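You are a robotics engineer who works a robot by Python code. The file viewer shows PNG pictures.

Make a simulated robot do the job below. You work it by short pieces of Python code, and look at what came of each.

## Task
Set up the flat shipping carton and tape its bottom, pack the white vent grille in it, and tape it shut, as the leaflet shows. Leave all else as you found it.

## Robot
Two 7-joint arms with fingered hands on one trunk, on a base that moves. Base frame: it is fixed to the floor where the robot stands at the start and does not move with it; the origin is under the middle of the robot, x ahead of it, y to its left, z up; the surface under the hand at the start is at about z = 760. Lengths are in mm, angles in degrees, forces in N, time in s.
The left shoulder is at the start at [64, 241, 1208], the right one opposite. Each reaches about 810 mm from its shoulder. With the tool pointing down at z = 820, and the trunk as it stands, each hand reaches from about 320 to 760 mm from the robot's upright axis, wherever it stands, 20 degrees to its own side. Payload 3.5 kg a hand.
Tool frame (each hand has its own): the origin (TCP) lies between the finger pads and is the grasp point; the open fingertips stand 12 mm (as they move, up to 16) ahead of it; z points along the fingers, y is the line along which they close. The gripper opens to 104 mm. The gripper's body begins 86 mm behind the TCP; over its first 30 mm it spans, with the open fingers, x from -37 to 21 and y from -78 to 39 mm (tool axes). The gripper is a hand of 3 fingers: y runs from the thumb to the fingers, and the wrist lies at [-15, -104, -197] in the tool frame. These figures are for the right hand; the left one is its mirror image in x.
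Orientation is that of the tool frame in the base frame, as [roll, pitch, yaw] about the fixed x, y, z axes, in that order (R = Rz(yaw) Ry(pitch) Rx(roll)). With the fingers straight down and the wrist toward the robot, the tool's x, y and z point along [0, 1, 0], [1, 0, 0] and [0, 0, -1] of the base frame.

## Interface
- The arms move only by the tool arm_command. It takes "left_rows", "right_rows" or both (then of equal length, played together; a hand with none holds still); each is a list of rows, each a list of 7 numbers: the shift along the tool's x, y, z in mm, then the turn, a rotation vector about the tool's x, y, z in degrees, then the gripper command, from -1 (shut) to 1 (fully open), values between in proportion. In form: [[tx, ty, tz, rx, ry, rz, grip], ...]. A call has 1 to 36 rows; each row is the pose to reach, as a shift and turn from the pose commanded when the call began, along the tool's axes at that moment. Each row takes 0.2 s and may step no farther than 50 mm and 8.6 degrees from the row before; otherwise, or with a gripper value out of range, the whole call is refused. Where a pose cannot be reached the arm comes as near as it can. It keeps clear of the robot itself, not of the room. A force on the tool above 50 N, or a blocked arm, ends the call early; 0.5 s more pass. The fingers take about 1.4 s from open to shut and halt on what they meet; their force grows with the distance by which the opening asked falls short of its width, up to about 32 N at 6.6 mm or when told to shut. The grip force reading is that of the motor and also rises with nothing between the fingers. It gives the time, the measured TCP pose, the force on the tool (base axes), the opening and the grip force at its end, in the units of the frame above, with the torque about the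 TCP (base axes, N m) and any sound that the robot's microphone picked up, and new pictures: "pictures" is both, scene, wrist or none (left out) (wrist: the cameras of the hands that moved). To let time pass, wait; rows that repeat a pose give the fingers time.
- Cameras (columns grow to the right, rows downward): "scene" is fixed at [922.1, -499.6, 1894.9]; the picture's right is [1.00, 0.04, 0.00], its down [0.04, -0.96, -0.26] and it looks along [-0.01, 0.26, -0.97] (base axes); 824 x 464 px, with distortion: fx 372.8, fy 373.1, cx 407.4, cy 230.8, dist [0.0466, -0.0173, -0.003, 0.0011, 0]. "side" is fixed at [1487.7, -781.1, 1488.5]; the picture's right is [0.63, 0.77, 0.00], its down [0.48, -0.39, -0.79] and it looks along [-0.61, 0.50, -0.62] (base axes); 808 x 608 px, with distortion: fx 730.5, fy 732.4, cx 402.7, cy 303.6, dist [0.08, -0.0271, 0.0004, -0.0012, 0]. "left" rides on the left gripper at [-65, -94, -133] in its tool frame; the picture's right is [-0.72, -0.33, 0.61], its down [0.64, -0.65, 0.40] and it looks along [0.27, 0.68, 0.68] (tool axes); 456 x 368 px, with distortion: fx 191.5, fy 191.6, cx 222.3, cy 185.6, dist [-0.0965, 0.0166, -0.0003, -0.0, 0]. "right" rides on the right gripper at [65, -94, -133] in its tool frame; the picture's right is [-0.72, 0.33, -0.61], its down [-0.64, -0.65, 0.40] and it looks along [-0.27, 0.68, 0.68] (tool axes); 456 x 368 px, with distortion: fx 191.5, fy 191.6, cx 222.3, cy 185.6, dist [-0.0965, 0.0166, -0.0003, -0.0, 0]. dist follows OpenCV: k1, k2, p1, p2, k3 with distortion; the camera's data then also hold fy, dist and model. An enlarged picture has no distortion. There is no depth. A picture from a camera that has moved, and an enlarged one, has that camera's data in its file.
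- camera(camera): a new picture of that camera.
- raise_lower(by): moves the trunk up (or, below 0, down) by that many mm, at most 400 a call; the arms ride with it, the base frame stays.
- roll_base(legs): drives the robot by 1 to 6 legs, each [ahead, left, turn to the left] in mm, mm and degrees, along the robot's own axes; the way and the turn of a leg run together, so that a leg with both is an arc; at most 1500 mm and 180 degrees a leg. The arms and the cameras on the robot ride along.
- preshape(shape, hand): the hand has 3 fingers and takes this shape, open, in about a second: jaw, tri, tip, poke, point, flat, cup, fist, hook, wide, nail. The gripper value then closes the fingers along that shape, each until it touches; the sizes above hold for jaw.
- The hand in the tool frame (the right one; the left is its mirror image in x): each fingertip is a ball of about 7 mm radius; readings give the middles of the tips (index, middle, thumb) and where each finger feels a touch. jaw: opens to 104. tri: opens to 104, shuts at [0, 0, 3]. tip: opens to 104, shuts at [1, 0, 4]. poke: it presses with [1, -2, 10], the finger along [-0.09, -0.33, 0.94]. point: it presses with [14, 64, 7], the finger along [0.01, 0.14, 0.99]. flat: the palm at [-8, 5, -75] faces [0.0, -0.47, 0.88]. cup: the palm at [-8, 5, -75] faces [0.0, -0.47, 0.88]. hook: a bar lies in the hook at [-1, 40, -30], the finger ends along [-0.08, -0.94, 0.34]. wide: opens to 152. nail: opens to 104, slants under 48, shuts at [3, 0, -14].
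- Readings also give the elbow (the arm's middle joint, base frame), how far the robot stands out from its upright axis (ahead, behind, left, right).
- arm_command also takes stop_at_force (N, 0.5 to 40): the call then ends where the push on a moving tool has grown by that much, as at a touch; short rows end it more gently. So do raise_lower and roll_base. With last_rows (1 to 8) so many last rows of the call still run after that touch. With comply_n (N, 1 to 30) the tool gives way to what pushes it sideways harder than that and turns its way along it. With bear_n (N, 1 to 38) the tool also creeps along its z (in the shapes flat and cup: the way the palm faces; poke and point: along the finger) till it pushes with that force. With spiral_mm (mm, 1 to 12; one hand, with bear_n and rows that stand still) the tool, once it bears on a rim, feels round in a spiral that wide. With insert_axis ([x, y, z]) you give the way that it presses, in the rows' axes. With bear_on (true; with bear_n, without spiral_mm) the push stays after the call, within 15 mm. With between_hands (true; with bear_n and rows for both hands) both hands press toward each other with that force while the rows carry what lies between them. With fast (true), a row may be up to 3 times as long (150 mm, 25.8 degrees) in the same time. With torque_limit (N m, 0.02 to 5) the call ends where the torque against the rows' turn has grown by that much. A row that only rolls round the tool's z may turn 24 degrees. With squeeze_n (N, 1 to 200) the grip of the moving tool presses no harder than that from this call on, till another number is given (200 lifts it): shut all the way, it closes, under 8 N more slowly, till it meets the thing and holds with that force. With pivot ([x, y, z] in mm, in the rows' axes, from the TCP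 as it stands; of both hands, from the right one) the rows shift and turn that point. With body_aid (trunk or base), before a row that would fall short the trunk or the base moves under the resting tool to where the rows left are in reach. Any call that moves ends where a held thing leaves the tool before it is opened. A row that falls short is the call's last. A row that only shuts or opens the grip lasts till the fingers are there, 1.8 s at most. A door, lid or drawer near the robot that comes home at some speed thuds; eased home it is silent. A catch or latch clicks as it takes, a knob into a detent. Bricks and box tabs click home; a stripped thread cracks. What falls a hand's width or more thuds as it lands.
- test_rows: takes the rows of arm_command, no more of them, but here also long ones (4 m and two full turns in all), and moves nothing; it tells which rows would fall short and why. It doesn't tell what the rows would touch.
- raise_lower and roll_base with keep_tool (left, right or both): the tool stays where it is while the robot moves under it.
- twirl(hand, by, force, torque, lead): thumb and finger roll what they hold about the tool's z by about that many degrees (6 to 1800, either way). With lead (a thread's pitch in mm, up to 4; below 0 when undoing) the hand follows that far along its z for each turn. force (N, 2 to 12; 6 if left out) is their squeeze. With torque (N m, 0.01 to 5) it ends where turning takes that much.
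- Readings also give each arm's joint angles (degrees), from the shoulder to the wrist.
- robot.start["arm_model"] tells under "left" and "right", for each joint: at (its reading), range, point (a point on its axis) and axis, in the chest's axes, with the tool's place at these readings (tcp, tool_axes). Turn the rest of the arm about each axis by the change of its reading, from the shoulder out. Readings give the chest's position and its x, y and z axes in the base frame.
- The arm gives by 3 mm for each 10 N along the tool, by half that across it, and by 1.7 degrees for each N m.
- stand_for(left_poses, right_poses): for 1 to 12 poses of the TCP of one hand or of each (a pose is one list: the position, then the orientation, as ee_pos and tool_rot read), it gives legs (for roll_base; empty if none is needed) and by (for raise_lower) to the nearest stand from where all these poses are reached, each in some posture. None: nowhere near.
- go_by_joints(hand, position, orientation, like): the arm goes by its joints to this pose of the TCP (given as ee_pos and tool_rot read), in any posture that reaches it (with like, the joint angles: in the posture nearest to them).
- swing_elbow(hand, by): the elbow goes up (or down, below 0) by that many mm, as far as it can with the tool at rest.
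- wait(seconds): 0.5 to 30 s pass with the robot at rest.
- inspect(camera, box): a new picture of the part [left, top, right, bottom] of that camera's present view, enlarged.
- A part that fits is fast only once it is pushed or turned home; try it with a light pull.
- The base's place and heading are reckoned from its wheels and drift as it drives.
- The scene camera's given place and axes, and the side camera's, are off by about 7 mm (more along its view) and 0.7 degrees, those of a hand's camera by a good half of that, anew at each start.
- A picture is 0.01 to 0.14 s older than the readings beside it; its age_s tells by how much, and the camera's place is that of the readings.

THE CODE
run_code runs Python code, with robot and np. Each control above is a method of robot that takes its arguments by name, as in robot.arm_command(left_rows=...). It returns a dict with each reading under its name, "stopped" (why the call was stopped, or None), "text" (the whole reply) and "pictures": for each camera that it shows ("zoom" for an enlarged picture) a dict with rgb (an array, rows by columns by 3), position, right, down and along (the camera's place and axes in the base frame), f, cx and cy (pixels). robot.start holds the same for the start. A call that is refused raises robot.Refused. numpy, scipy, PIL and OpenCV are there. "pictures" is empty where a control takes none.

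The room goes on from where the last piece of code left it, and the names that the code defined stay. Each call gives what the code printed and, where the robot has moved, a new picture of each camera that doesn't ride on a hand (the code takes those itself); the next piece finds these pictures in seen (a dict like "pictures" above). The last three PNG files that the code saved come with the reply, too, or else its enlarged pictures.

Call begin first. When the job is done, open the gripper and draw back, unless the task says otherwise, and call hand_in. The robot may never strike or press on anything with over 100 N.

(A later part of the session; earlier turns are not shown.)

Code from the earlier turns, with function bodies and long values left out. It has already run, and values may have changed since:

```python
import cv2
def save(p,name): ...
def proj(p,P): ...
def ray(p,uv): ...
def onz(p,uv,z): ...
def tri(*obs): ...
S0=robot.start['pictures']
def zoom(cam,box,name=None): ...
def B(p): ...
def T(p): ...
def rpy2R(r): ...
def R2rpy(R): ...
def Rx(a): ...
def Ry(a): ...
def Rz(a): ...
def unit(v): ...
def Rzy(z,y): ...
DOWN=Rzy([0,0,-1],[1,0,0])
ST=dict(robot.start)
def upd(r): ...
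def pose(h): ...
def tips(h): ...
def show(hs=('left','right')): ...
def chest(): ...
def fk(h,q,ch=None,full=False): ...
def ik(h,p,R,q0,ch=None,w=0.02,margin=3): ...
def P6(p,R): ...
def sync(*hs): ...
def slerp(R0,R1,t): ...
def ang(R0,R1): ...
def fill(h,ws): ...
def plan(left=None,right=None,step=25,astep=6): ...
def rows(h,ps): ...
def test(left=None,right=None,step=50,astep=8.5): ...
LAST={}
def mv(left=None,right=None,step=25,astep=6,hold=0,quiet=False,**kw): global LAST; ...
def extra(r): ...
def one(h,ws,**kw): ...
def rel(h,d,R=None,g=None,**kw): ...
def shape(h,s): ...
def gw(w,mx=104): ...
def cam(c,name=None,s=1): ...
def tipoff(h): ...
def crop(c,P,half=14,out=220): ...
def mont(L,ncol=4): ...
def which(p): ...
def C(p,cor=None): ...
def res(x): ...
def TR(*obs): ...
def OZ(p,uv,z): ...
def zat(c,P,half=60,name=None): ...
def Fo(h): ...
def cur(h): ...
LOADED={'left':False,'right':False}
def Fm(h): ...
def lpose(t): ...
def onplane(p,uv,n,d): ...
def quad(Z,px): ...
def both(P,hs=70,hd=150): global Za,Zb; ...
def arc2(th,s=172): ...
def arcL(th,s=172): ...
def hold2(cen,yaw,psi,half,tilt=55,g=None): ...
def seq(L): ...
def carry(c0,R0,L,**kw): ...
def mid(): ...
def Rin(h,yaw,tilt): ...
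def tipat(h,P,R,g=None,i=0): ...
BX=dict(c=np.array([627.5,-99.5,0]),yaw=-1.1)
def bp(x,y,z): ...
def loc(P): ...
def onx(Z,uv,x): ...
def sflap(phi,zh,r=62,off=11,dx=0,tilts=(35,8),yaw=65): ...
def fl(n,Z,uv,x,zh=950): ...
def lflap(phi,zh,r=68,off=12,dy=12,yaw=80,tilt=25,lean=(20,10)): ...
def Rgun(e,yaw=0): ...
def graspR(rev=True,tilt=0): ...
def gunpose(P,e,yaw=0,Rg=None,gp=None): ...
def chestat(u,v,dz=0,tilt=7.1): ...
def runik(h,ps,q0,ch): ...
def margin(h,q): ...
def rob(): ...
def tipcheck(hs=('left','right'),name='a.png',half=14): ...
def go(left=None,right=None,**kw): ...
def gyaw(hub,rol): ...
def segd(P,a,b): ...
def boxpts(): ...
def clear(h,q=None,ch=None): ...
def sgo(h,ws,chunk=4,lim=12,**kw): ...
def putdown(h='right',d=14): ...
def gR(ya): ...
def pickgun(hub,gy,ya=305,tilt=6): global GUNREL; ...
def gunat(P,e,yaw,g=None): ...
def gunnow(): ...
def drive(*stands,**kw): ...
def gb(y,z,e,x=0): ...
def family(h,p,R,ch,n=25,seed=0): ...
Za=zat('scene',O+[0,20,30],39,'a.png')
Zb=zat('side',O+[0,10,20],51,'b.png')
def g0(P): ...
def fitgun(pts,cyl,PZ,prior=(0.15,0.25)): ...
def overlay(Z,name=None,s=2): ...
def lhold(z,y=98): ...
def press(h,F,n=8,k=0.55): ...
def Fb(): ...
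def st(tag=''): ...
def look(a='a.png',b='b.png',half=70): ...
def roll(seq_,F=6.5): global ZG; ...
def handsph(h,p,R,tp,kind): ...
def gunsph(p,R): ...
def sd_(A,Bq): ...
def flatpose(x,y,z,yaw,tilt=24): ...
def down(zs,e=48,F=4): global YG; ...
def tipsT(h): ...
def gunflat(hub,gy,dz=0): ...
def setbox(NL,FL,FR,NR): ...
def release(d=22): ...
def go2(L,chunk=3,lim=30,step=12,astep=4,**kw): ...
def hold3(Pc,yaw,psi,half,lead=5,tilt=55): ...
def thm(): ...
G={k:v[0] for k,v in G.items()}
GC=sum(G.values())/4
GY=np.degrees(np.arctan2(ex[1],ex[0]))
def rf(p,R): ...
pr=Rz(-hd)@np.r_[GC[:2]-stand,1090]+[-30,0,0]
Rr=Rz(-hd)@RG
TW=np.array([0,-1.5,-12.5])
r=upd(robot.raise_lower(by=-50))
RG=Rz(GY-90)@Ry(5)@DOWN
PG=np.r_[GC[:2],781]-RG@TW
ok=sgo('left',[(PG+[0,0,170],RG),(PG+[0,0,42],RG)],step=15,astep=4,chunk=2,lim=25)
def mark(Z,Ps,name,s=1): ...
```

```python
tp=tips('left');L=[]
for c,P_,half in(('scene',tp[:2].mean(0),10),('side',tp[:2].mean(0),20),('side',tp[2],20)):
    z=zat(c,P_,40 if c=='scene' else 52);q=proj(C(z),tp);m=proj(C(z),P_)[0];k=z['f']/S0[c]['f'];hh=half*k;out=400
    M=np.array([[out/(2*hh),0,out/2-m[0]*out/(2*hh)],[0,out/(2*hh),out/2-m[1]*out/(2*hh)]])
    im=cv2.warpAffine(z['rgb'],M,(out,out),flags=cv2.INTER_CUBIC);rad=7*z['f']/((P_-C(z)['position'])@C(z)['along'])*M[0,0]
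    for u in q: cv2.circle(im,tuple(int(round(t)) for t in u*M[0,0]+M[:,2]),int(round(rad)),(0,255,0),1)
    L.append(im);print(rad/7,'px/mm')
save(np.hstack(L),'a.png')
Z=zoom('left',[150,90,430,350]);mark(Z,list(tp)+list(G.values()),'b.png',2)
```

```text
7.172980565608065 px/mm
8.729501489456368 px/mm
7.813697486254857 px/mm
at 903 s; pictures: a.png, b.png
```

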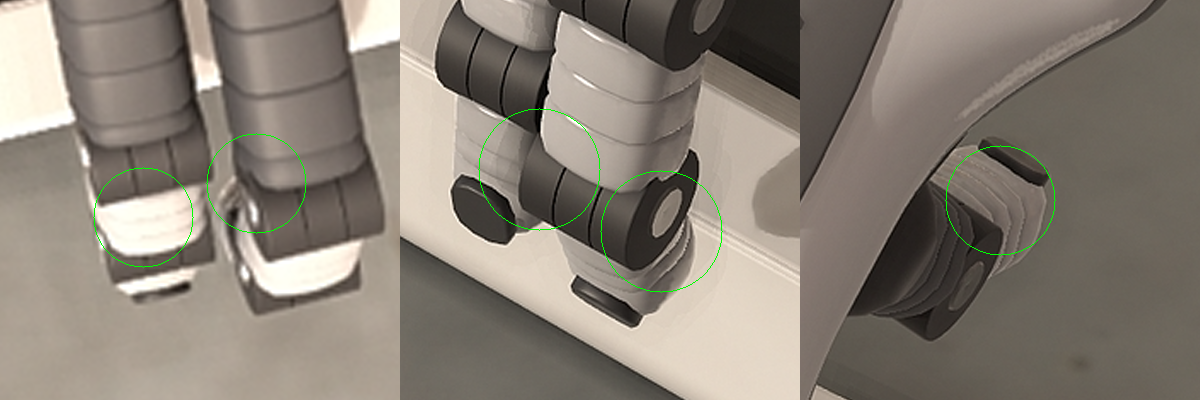

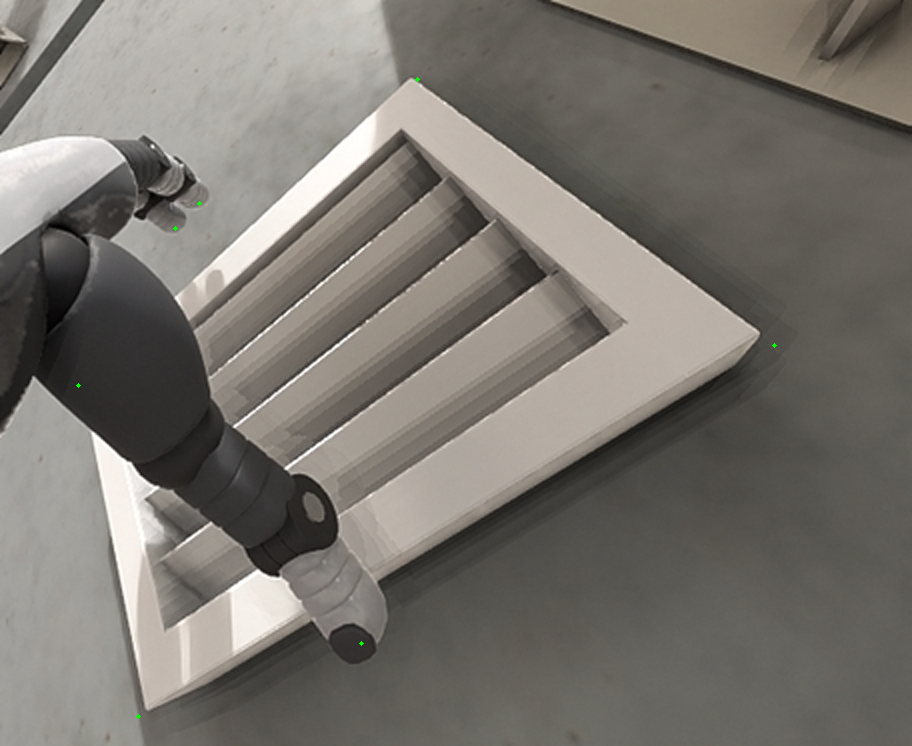

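```python
PG2=PG+[0,4.5,0]
go(left=[(PG2+[0,0,35],RG)],step=5,quiet=True)
go(left=[(PG2,RG)],step=4,stop_at_force=4,hold=2)
print(tips('left'))
if not LAST['stopped'] and 'touch' not in extra(LAST):
    mv(left=(None,None,-1),hold=7);print(ST['left_fingertips'],tips('left'))
both(GC+[0,0,20],40,90)
```

```text
left_touch: [-, -, [1.3, -70.9, -15.5]] | stops so far: 1 | stopped in row 10 (left hand): the force on the tool changed by as much as was asked; the commanded pose now lies on the row's line, as far along as the tool got
left p [ 863.4 -698.5  773.7] z [0.0, 0.09, -1.0] y [-0.06, -0.99, -0.09] F [0.7 0.9 2.1] M [0.13, -0.02, 0.02] w 151.9 gf 0.0 q [46, 42, -20, 58, 71, -70, -53] elb [668.0, -430.0, 995.0]
  STOPPED: stopped in row 10 (left hand): the force on the tool changed by as much as was asked; the commanded pose now lies on the row's line, as far along as the tool got
[[ 852.3 -782.3  779.7]
 [ 868.9 -782.5  779.6]
 [ 868.8 -616.   797.5]]
at 911 s; pictures: scene, side, a.png, b.png
```

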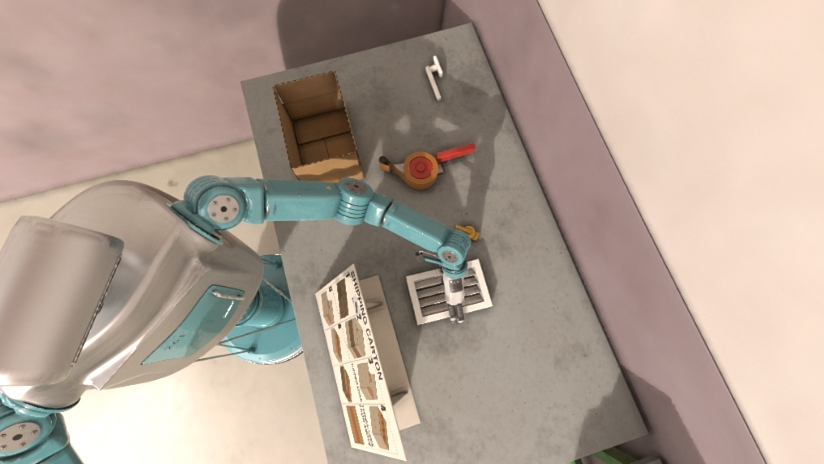

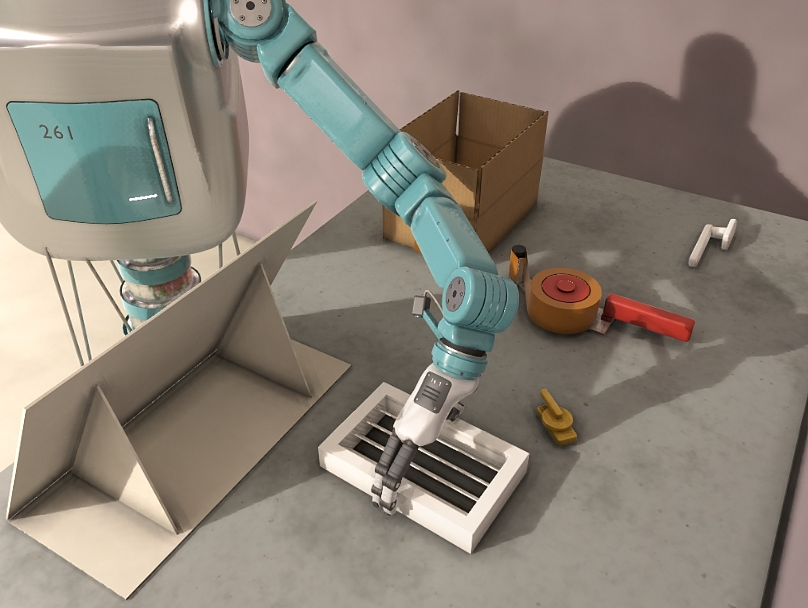

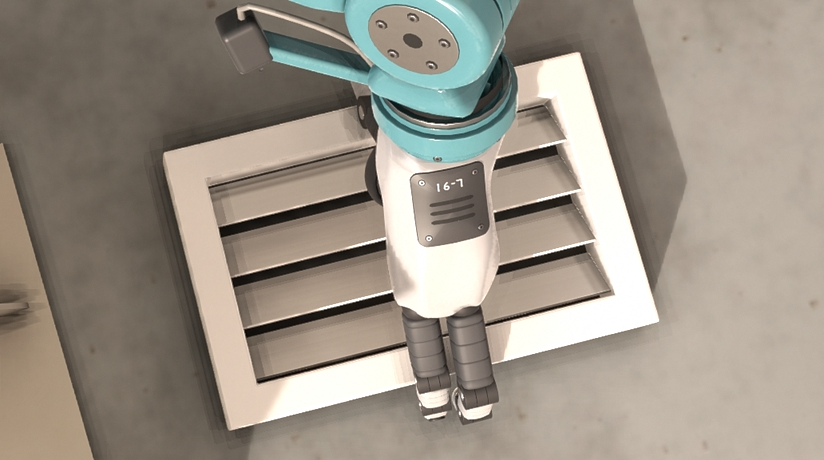

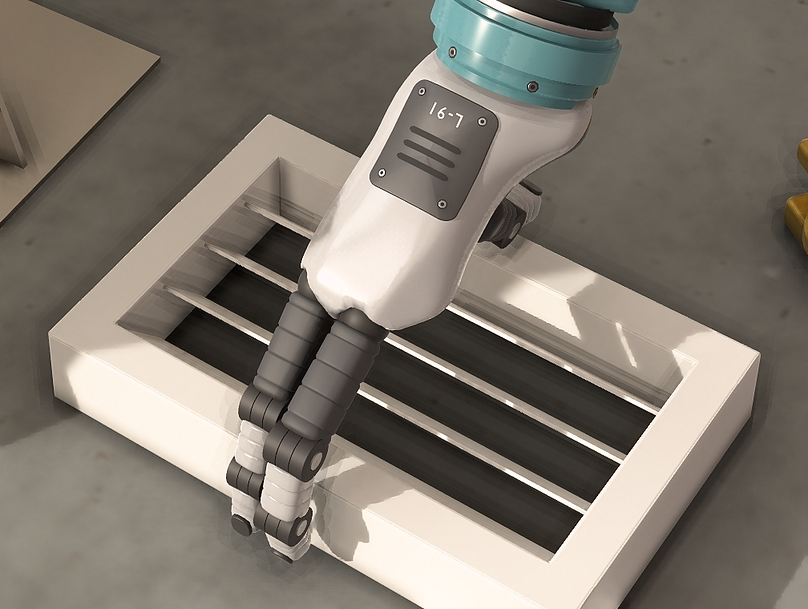

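```python
def gl(P): return Rz(-GY)@(np.array(P)-np.r_[GC[:2],0])
for a,b in [((220,228),(248,205)),((232,278),(208,246)),((245,329),(167,288)),((206,178),(281,157)),((257,382),(116,324))]:
    P_,e_=TR((Za,a),(Zb,b));print(gl(P_),e_)
sync('left');rel('left',[0,0,55],step=10,quiet=True)
shape('left','jaw');print(ST['left_fingertips'],ST['left_gripper_width'])
```

```text
[-90.3  26.8 792.3] [0.8, 0.8]
[-90.4   1.2 791.8] [0.7, 0.7]
[-90.3 -24.7 792. ] [0.7, 0.7]
[-91.7  52.  797.1] [0.4, 0.4]
[-91.7 -51.9 796.7] [0.3, 0.3]
[[-5.6, 60.2, 1.9], [11.5, 63.0, 1.9], [-0.5, -61.1, 1.0]] 102.0
at 916 s; pictures: scene, side
```

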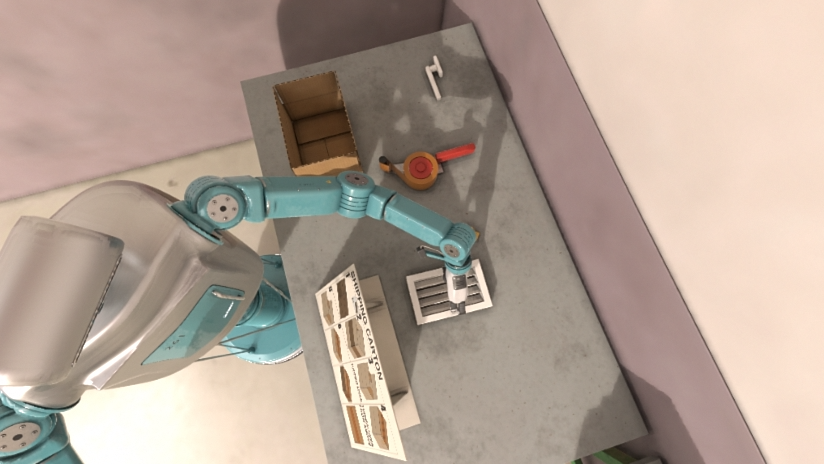

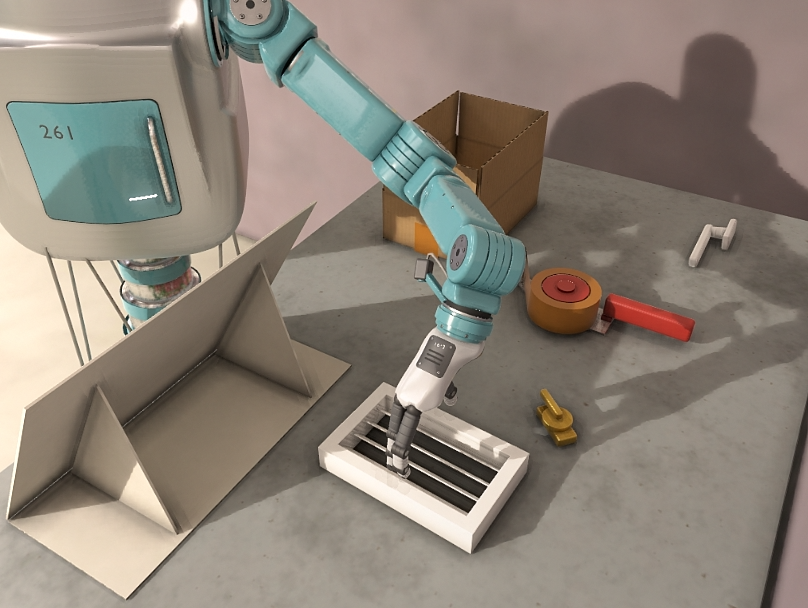

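```python
RG=Rz(GY-90)@Ry(1)@DOWN
def gw_(x,y,z): return np.r_[GC[:2],0]+Rz(GY)@np.array([x,y,z])
FJ=np.array([3,59.5,3.])
PG=gw_(0,-34.5+3,785)-RG@FJ
go(left=[(PG+[0,0,25],RG)],step=8,quiet=True,hold=1);print([gl(t) for t in tips('left')])
go(left=[(PG,RG)],step=3,stop_at_force=3,hold=2)
print([gl(t) for t in tips('left')])
both(GC+[0,0,20],40,90)
```

```text
[array([-12.9, -31.8, 808.3]), array([  4.1, -31.2, 808.6]), array([ -7.4,  86.1, 812.8])]
   stops so far: 1
left p [ 862.7 -676.5  789.7] z [0.0, 0.01, -1.0] y [-0.05, -1.0, -0.01] F [-0.1  0.8 -0.1] M [-0.02, 0.03, 0.0] w 95.7 gf 0.2 q [39, 47, -14, 66, 76, -69, -54] elb [668.0, -394.0, 996.0]
[array([ -8.1, -30.4, 786.5]), array([  9. , -31.7, 786.4]), array([ -3.3,  85.6, 788.6])]
at 925 s; pictures: scene, side, a.png, b.png
```

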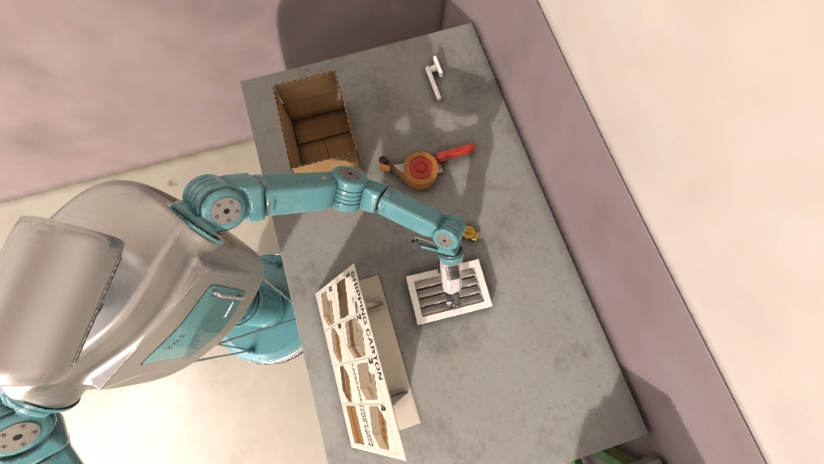

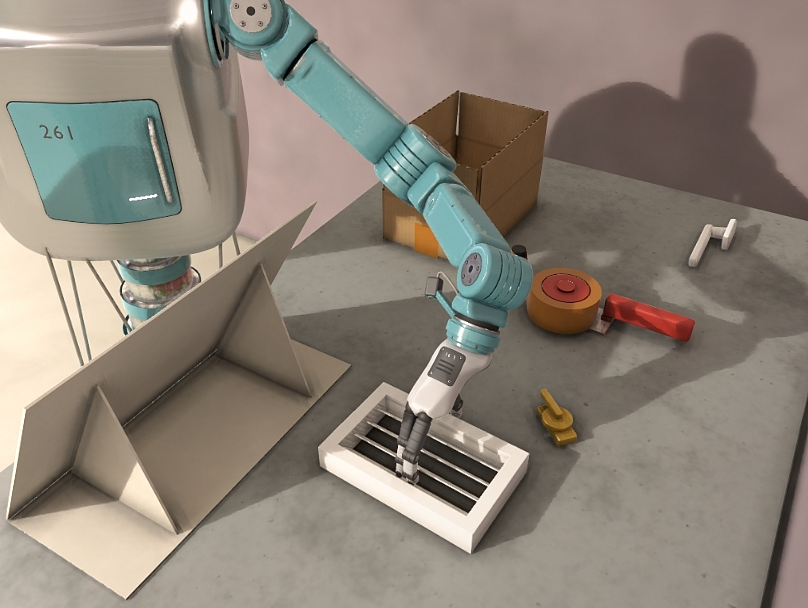

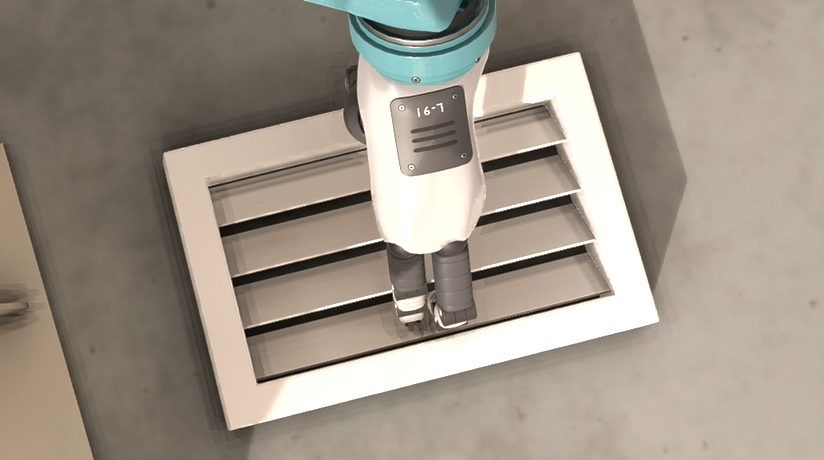

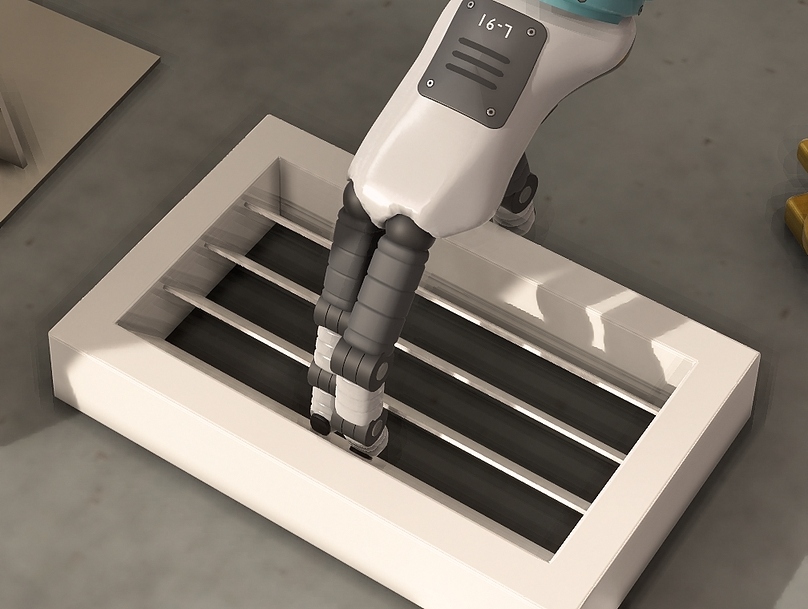

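```python
go(left=[(PG+[0,-0.5,-3.5],RG)],step=1.5,stop_at_force=3,hold=2)
print([gl(t) for t in tips('left')])
mv(left=(None,None,-1),hold=6);print(ST['left_fingertips'],[gl(t) for t in tips('left')])
LOADED['left']=True
if 85<ST['left_gripper_width']<100:
    rel('left',[0,0,16],step=4,hold=3);print(ST['left_fingertips'])
both(GC+[0,0,20],40,100)
```

```text
left_touch: [-, [9.6, 61.1, 11.8], -] | stops so far: 1 | stopped in row 4 (left hand): the force on the tool changed by as much as was asked; the commanded pose now lies on the row's line, as far along as the tool got
left p [ 863.  -676.5  789.4] z [0.01, 0.01, -1.0] y [-0.05, -1.0, -0.01] F [-0.5  0.7  0.3] M [-0.03, -0.02, -0.01] w 97.8 gf 0.0 q [39, 47, -14, 65, 76, -69, -54] elb [668.0, -394.0, 996.0]
  STOPPED: stopped in row 4 (left hand): the force on the tool changed by as much as was asked; the commanded pose now lies on the row's line, as far along as the tool got
[array([ -7.9, -30.2, 786.2]), array([  9.2, -31.6, 786.1]), array([ -2.8,  85.7, 788.3])]
   left_touch: [[-5.4, 49.2, -0.5], [10.6, 48.9, -0.6], [-0.6, -44.9, -4.0]] | stops so far: 1
left p [ 863.1 -676.3  789.8] z [0.0, 0.01, -1.0] y [-0.05, -1.0, -0.01] F [-1.1  1.8  1.7] M [-0.02, 0.09, -0.02] w 89.3 gf 32.5 q [39, 47, -14, 65, 76, -69, -54] elb [668.0, -394.0, 996.0]
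[[-5.7, 53.4, 5.1], [10.8, 52.2, 3.1], [-0.5, -50.4, 3.4]] [array([ -7.5, -25.9, 784.2]), array([  9. , -24.7, 786.3]), array([ -2.4,  77.9, 786.8])]
   left_touch: [[-6.5, 49.7, 0.6], [10.4, 50.1, 0.5], [0.0, -45.6, -4.2]] | stops so far: 1
left p [ 864.2 -677.9  804.2] z [0.0, 0.01, -1.0] y [-0.06, -1.0, -0.01] F [-0.1  0.4 -4.6] M [0.14, -0.0, 0.01] w 89.5 gf 32.2 q [40, 48, -14, 67, 76, -71, -52] elb [673.0, -397.0, 998.0]
[[-6.8, 54.3, 3.8], [10.1, 51.7, 3.9], [0.4, -49.4, 2.4]]
at 935 s; pictures: scene, side, a.png, b.png
```

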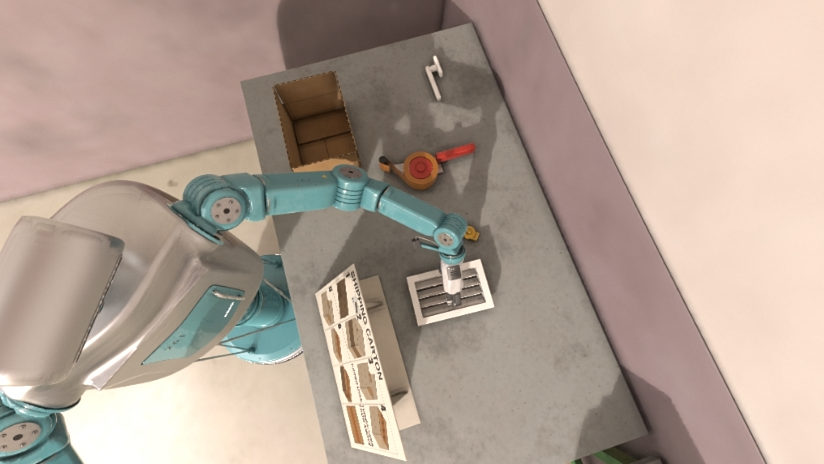

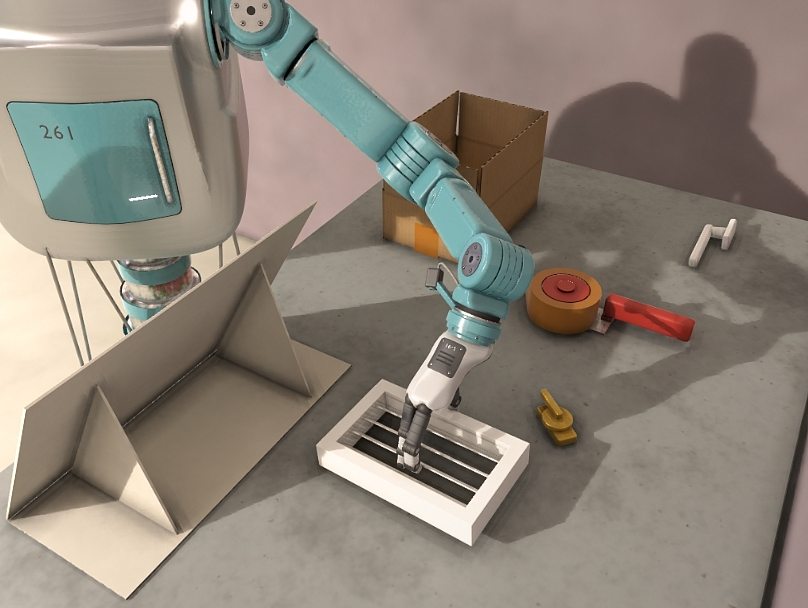

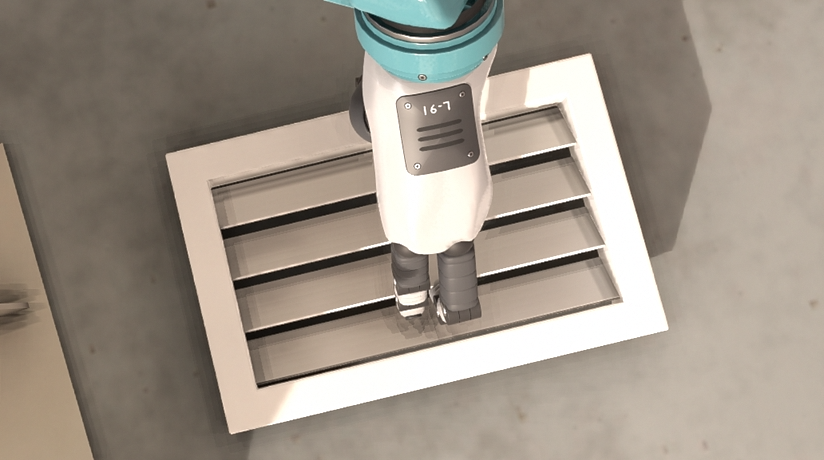

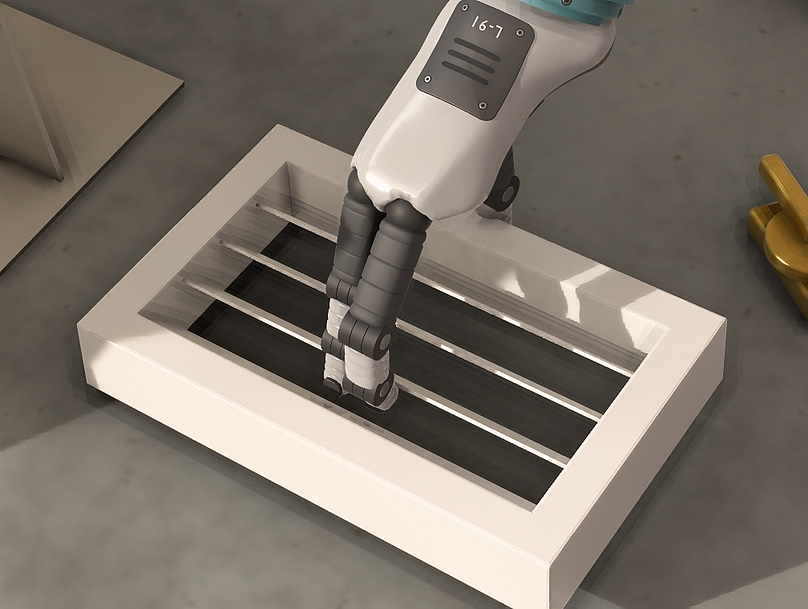

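```python
def gcorn(px): return {n:TR((Za,a),(Zb,b))[0] for n,a,b in px}
c0=gcorn([('NL',(166,153),(277,124)),('FL',(591,53),(727,318)),('FR',(668,329),(549,564)),('NR',(230,434),(77,325))]);print(c0)
p,R=cur('left')[:2]
mv(left=[(p+[0,0,12],R),(p,R),(p+[0,0,12],R),(p,R),(p+[8,0,0],R),(p+[-8,0,0],R),(p,R)],step=20,hold=2)
r=upd(robot.wait(seconds=4));print(extra(r),ST['left_fingertips'],Fm('left'))
both(GC+[0,0,20],40,100)
```

```text
{'NL': array([ 757.6, -630.7,  804.5]), 'FL': array([ 976.8, -644.9,  820.2]), 'FR': array([ 968. , -783.5,  819.4]), 'NR': array([ 749.2, -770. ,  802.2])}
   left_touch: [[-6.3, 49.9, 0.9], [11.6, 49.8, 0.8], [-1.0, -44.8, -3.0]] | stops so far: 1
left p [ 863.9 -676.8  803.3] z [0.0, 0.01, -1.0] y [-0.06, -1.0, -0.01] F [-0.  -1.  -4.1] M [0.12, -0.01, -0.01] w 89.6 gf 32.0 q [39, 48, -14, 67, 76, -71, -52] elb [671.0, -393.0, 996.0]
left_touch: [[-6.2, 50.2, 0.6], [10.7, 49.3, 0.1], [-1.1, -45.3, -3.3]] | stops so far: 1 [[-5.6, 53.8, 4.6], [11.2, 52.6, 3.7], [0.4, -49.4, 2.4]] [-0.   0.  -4.1]
at 945 s; pictures: scene, side, a.png, b.png
```

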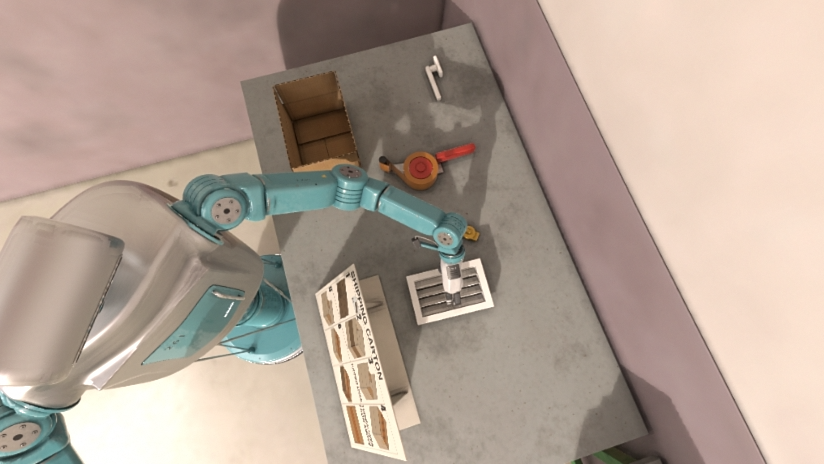

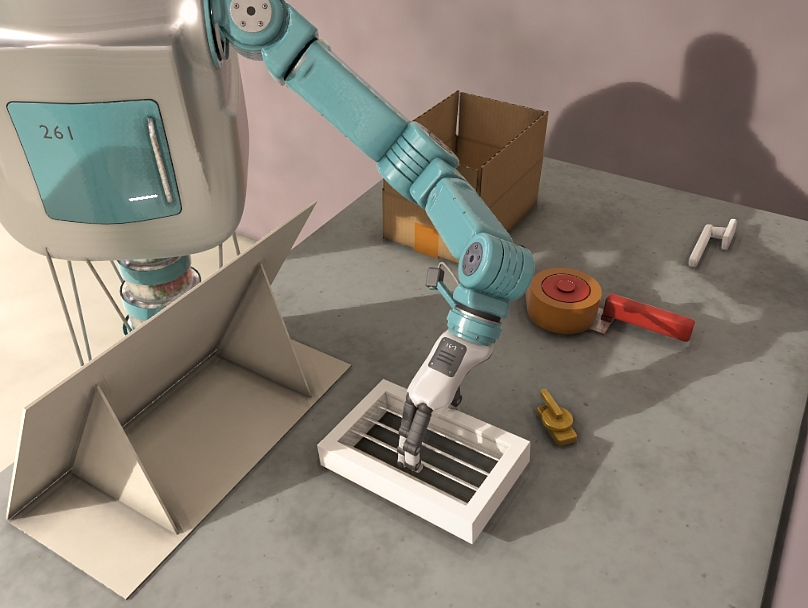

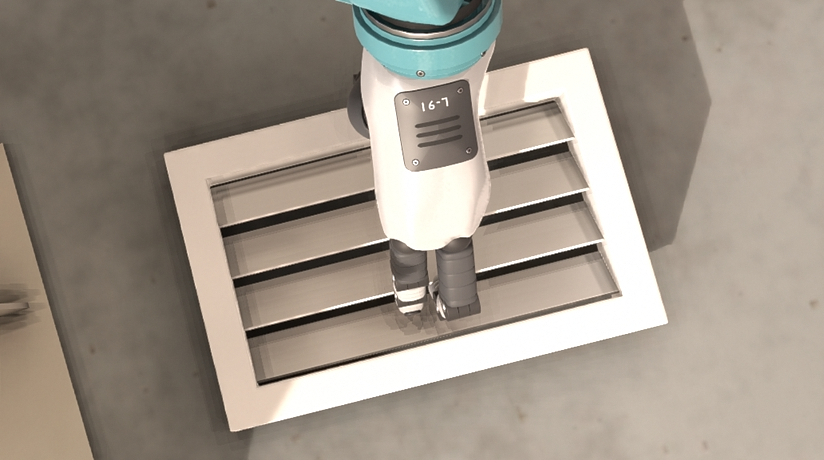

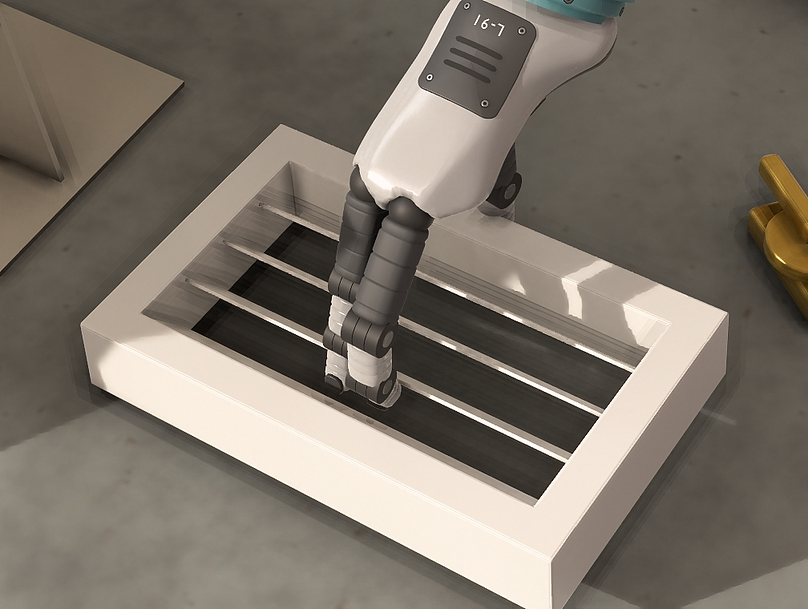

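```python
c0=gcorn([('NL',(164,153),(280,125)),('FL',(587,47),(729,313)),('FR',(668,323),(551,558)),('NR',(230,432),(80,326))])
def grel(c0):
    p,R=pose('left');c=sum(c0.values())/4
    ex=unit(c0['FL']+c0['FR']-c0['NL']-c0['NR']);ey=unit(c0['NL']+c0['FL']-c0['NR']-c0['FR']);ez=unit(np.cross(ex,ey));ey=np.cross(ez,ex)
    return dict(p=R.T@(c-p),R=R.T@np.stack([ex,ey,ez],1))
GRT=grel(c0);print(GRT['p'],np.round(GRT['R'],3).tolist())
def grc():
    p,R=pose('left');O=p+R@GRT['p'];Rw=R@GRT['R']
    return np.array([O+Rw@[x,y,z] for z in(0,-36) for x,y in((-110,69.6),(110,69.6),(110,-69.6),(-110,-69.6))])
p,R=cur('left')[:2]
ok=sgo('left',[(p+[0,5,60],R),(p+[-10,50,170],R)],step=12,chunk=3,lim=25)
print(ST['left_fingertips'])
both(pose('left')[0],55,120);mark(Za,grc()[:4],'a.png');mark(Zb,grc(),'b.png')
```

```text
[ 0.5 28.4 -7.6] [[0.997, -0.001, -0.081], [-0.002, -1.0, -0.005], [-0.081, 0.005, -0.997]]
left p [ 853.4 -627.7  974.9] z [0.0, 0.01, -1.0] y [-0.06, -1.0, -0.01] F [ 0.3 -0.3 -5.1] M [0.1, 0.03, -0.01] w 90.6 gf 32.3 q [43, 63, -5, 85, 85, -88, -37] elb [694.0, -343.0, 1059.0]
  clear {'leaf': 187, 'box': 57, 'wall': 722, 'table': 239} left_touch: [[-5.1, 49.0, 2.2], [10.3, 48.9, 1.0], [-0.7, -44.1, -2.7]] | stops so far: 1
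[[-6.4, 53.2, 5.1], [10.5, 51.7, 5.6], [0.0, -49.9, 2.8]]
at 957 s; pictures: scene, side, a.png, b.png
```

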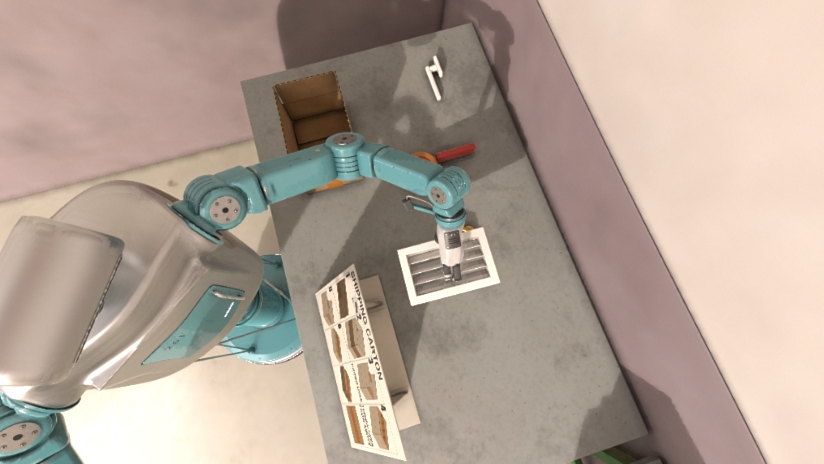

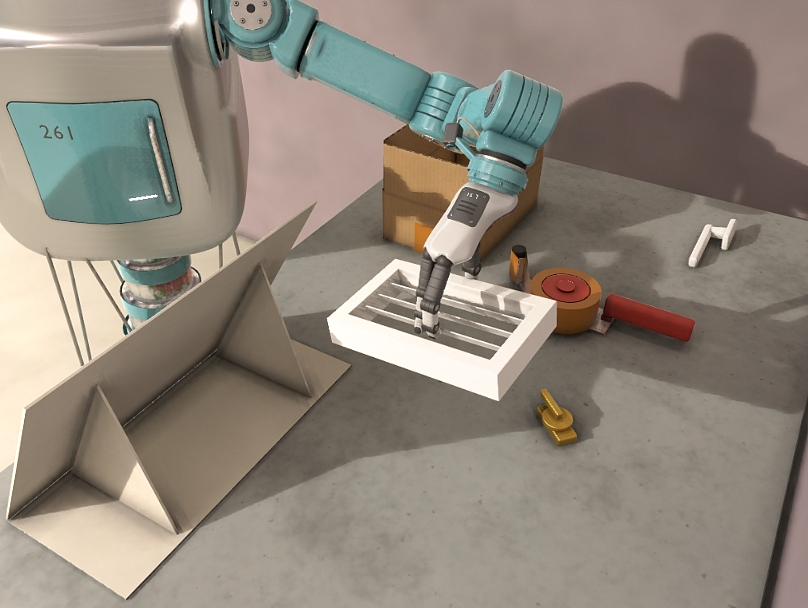

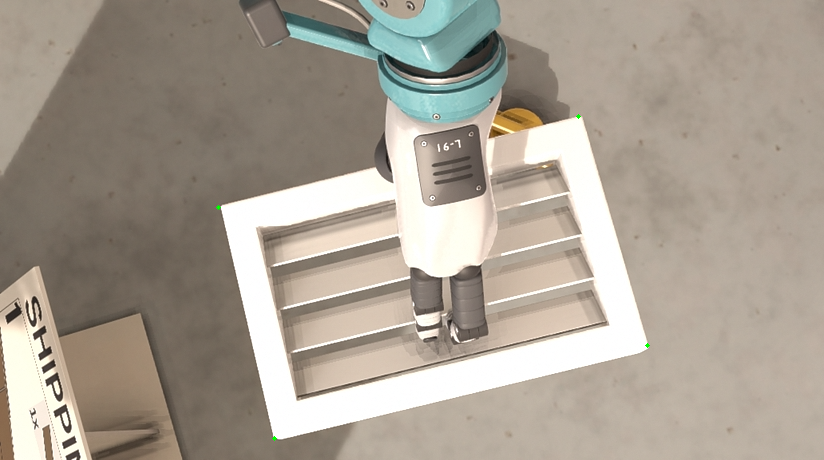

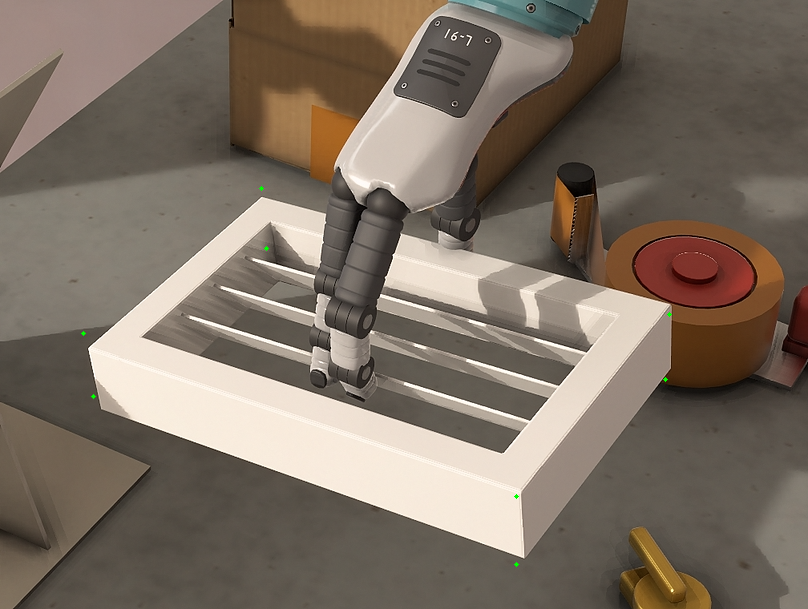

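```python
r=upd(robot.raise_lower(by=110));sync();print(extra(r),clear('left'),clear('right'));show('left')
if not r['stopped']:
    drive((rob()[0][0],rob()[0][1],-5))
print(ST['left_fingertips'])
both(pose('left')[0],65,130);mark(Za,grc()[:4],'a.png');mark(Zb,grc(),'b.png')
```

```text
left_touch: [[-5.3, 48.6, 3.1], [10.9, 48.4, 1.2], [0.0, -45.7, -2.8]] | stops so far: 1 {'leaf': 221, 'box': 162, 'wall': 735, 'table': 347} {'leaf': 509, 'box': 676, 'wall': 1071, 'table': 999}
left p [ 852.7 -627.3 1084. ] z [0.0, 0.01, -1.0] y [-0.06, -1.0, -0.01] F [ 0.2 -0.5 -4.3] M [0.11, 0.04, 0.01] w 90.7 gf 31.9 q [46, 57, -9, 77, 80, -90, -40] elb [682.0, -356.0, 1168.0]
left_touch: [[-4.9, 49.3, 4.3], [10.9, 48.8, 0.6], [-0.6, -45.8, -3.2]] | stops so far: 1 (array([ 181.6, -508.6]), -4.699999999999999)
left p [ 719.4  -85.4 1084.3] z [-0.0, 0.0, -1.0] y [0.71, -0.71, -0.0] F [ 0.   0.4 -4. ] M [0.05, 0.06, 0.01] w 90.6 gf 31.9 q [46, 57, -9, 77, 80, -90, -40] elb [402.0, -32.0, 1169.0]
right p [ 684.9 -747.1 1290.2] z [0.85, 0.16, -0.5] y [0.49, 0.09, 0.87] F [-0.3 -1.1 -0.1] M [-0.0, 0.02, -0.03] w 91.9 gf 0.0 q [36, 32, -9, 137, 20, -61, 26] elb [351.0, -921.0, 1069.0]
{'leaf': 513, 'box': 186, 'wall': 395, 'table': 346} {'leaf': 208, 'box': 577, 'wall': 1131, 'table': 248}
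[[-4.5, 53.0, 5.2], [11.2, 50.8, 4.8], [2.0, -50.6, 3.5]]
at 966 s; pictures: scene, side, a.png, b.png
```

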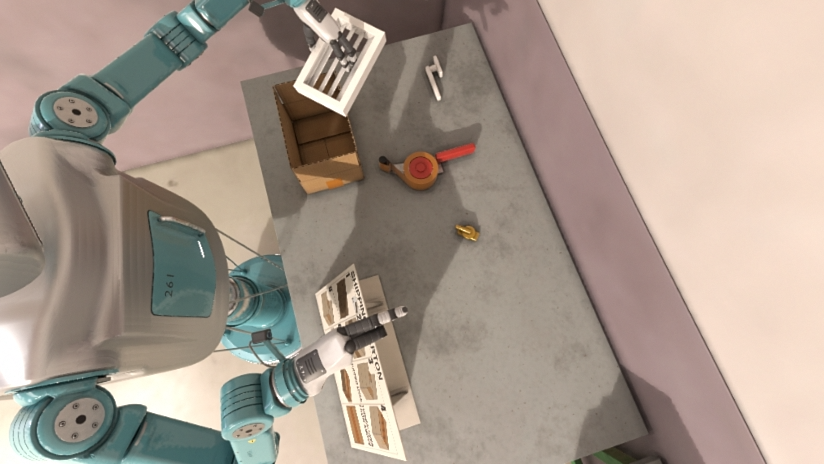

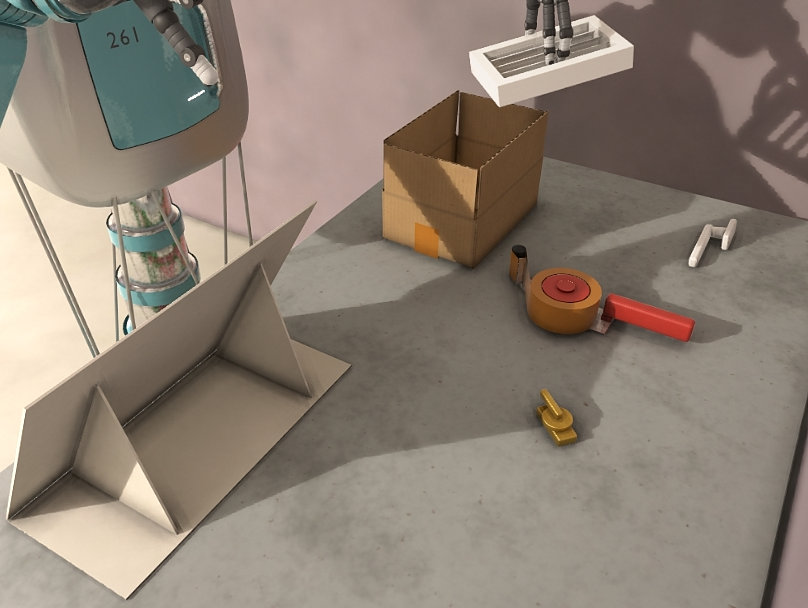

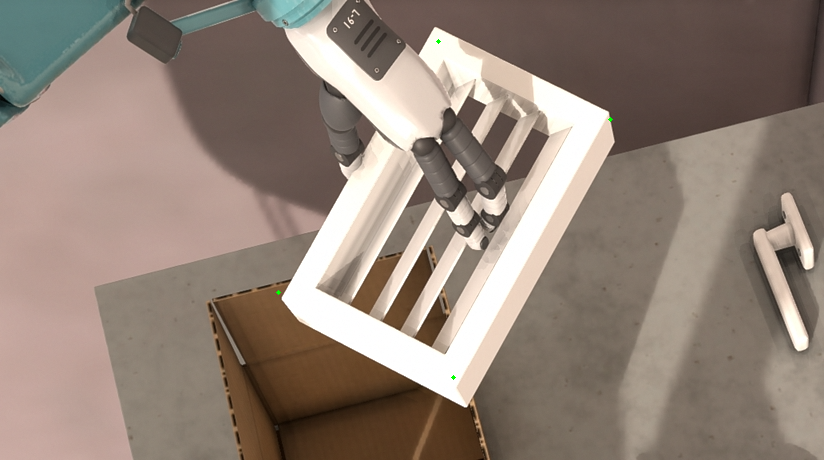

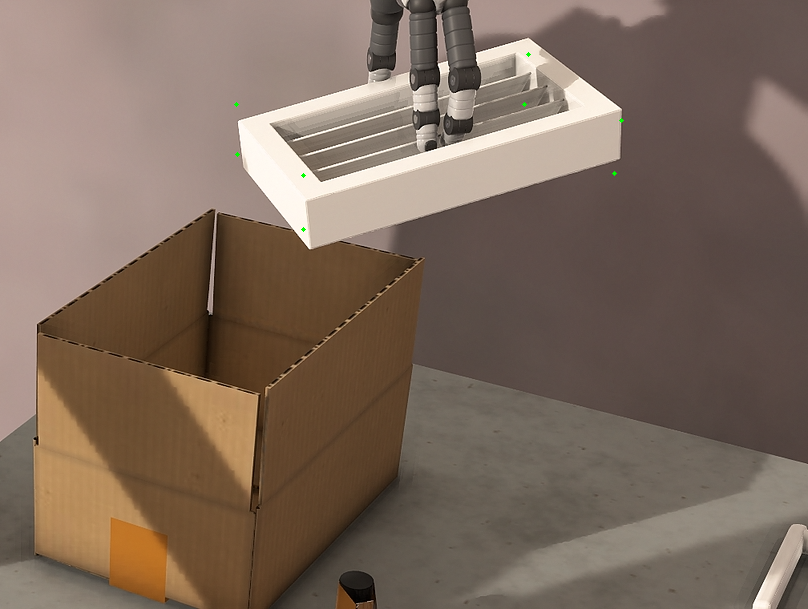

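```python
c0=gcorn([('NL',(282,299),(238,121)),('FL',(435,27),(529,39)),('FR',(609,113),(621,110)),('NR',(458,390),(306,200))])
print(c0);GRT=grel(c0);print(GRT['p'],np.round(GRT['R'],3).tolist())
print(TR((Za,(208,302)),(Zb,(212,209))),TR((Za,(435,247)),(Zb,(424,259))))
B=[OZ(Zb,uv,955) for uv in((212,209),(424,259),(266,389),(37,323))];print(B)
setbox(*B)
def grpose(x,y,z,tilt,roll):
    # grille top centre at box (x,y), height z; tilt>0: far long edge lower; roll>0: right end lower
    Rw=Rz(BX['yaw'])@Ry(tilt)@Rx(roll)@Rz(90);R=Rw@GRT['R'].T
    return (bp(x,y,z)-R@GRT['p'],R,None)
for a in [(6,0,1030,6,10),(6,0,900,8,8),(8,0,830,10,6)]:
    p,R,_=grpose(*a);print(p,'cam',loc(p+R@[-65,-94,-133]),'wrist',loc(p+R@[15,-104,-197]))
print(test(left=[grpose(6,0,1060,4,10),grpose(6,0,900,8,8),grpose(8,0,820,10,4)]))
```

```text
{'NL': array([ 613.3, -129.1, 1069. ]), 'FL': array([ 767.2,   22.3, 1111.5]), 'FR': array([ 865.9,  -77.6, 1107.5]), 'NR': array([ 713.8, -230.4, 1066.1])}
[ 1.6 27.5 -4.3] [[0.982, -0.001, -0.189], [0.002, -1.0, 0.019], [-0.189, -0.019, -0.982]]
(array([543.2, -23.9, 953.4]), [0.1, 0.1]) (array([727.4, -25.6, 953.8]), [0.5, 0.5])
[array([545. , -27.3, 955. ]), array([728.2, -29. , 955. ]), array([ 719.7, -280.7,  955. ]), array([ 536.8, -276.7,  955. ])]
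c [ 632.4 -153.4  955. ] size 183.1 250.7 yaw -0.9 -1.9
[ 610.6 -154.5 1028.1] cam [-104.1  -64.4 1169.6] wrist [-108.6   16.6 1232.9]
[ 610.5 -154.7  899.1] cam [ -98.9  -59.9 1045.5] wrist [-101.6   23.2 1106.1]
[ 612.5 -154.9  830.1] cam [-91.4 -55.4 981.1] wrist [ -92.5   29.8 1038.8]
every row is in reach
left fingertips at the last pose, as now bent (base frame): [[681.0, 65.0, 808.0], [673.0, 80.0, 806.0], [582.0, 40.0, 825.0]]
at 969 s; pictures: scene, side
```

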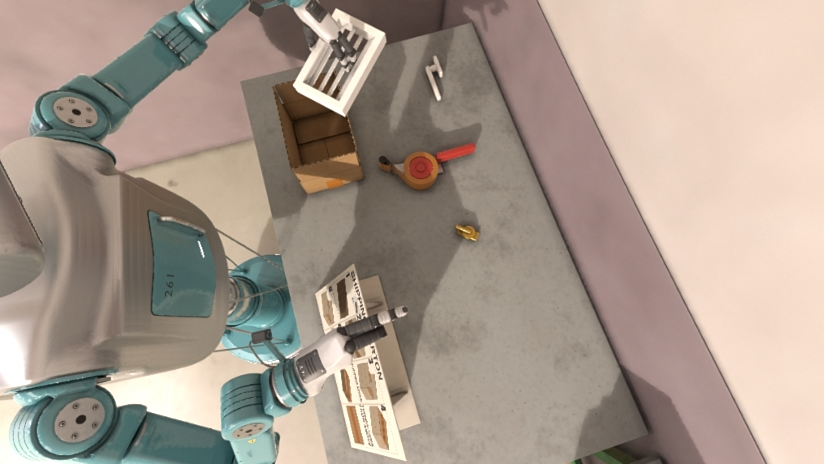

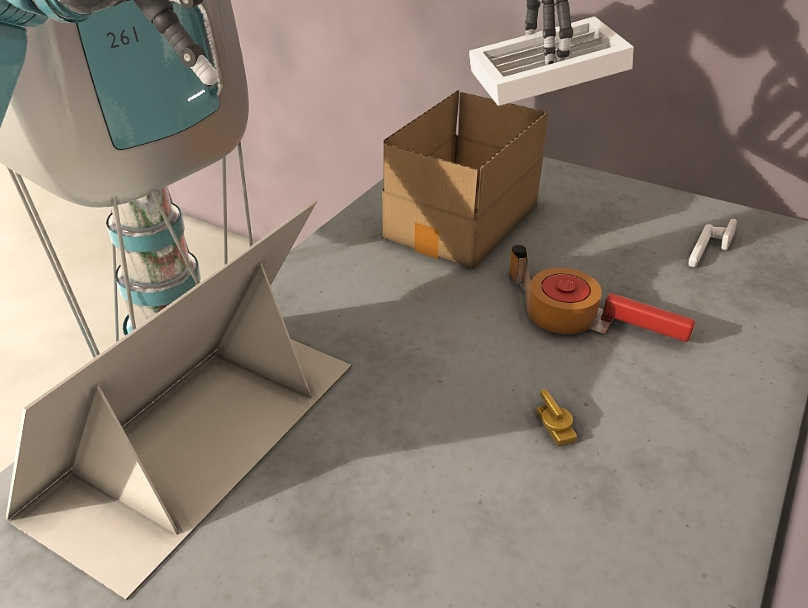

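```python
BX['c'][1]=-152
ok=sgo('left',[grpose(30,10,1060,1,11),grpose(3,0,1030,4,11)],step=12,astep=4,chunk=5,lim=25)
print(ST['left_fingertips'])
both(bp(0,0,980),65,130);mark(Za,grc()[:4],'a.png');mark(Zb,grc(),'b.png')
```

```text
left p [ 608.3 -153.6 1027. ] z [-0.05, 0.0, -1.0] y [1.0, -0.03, -0.05] F [-0.5 -0.7 -4.2] M [-0.02, 0.12, -0.01] w 88.5 gf 31.8 q [-1, 59, 13, 129, 51, -84, 30] elb [286.0, -10.0, 1126.0]
  clear {'leaf': 471, 'box': 216, 'wall': 389, 'table': 421} left_touch: [[-5.7, 49.0, 3.8], [10.3, 49.5, 0.0], [0.2, -46.6, -3.0]] | stops so far: 1
[[-6.4, 52.6, 5.4], [10.5, 51.7, 3.8], [0.2, -50.5, 2.7]]
at 978 s; pictures: scene, side, a.png, b.png
```

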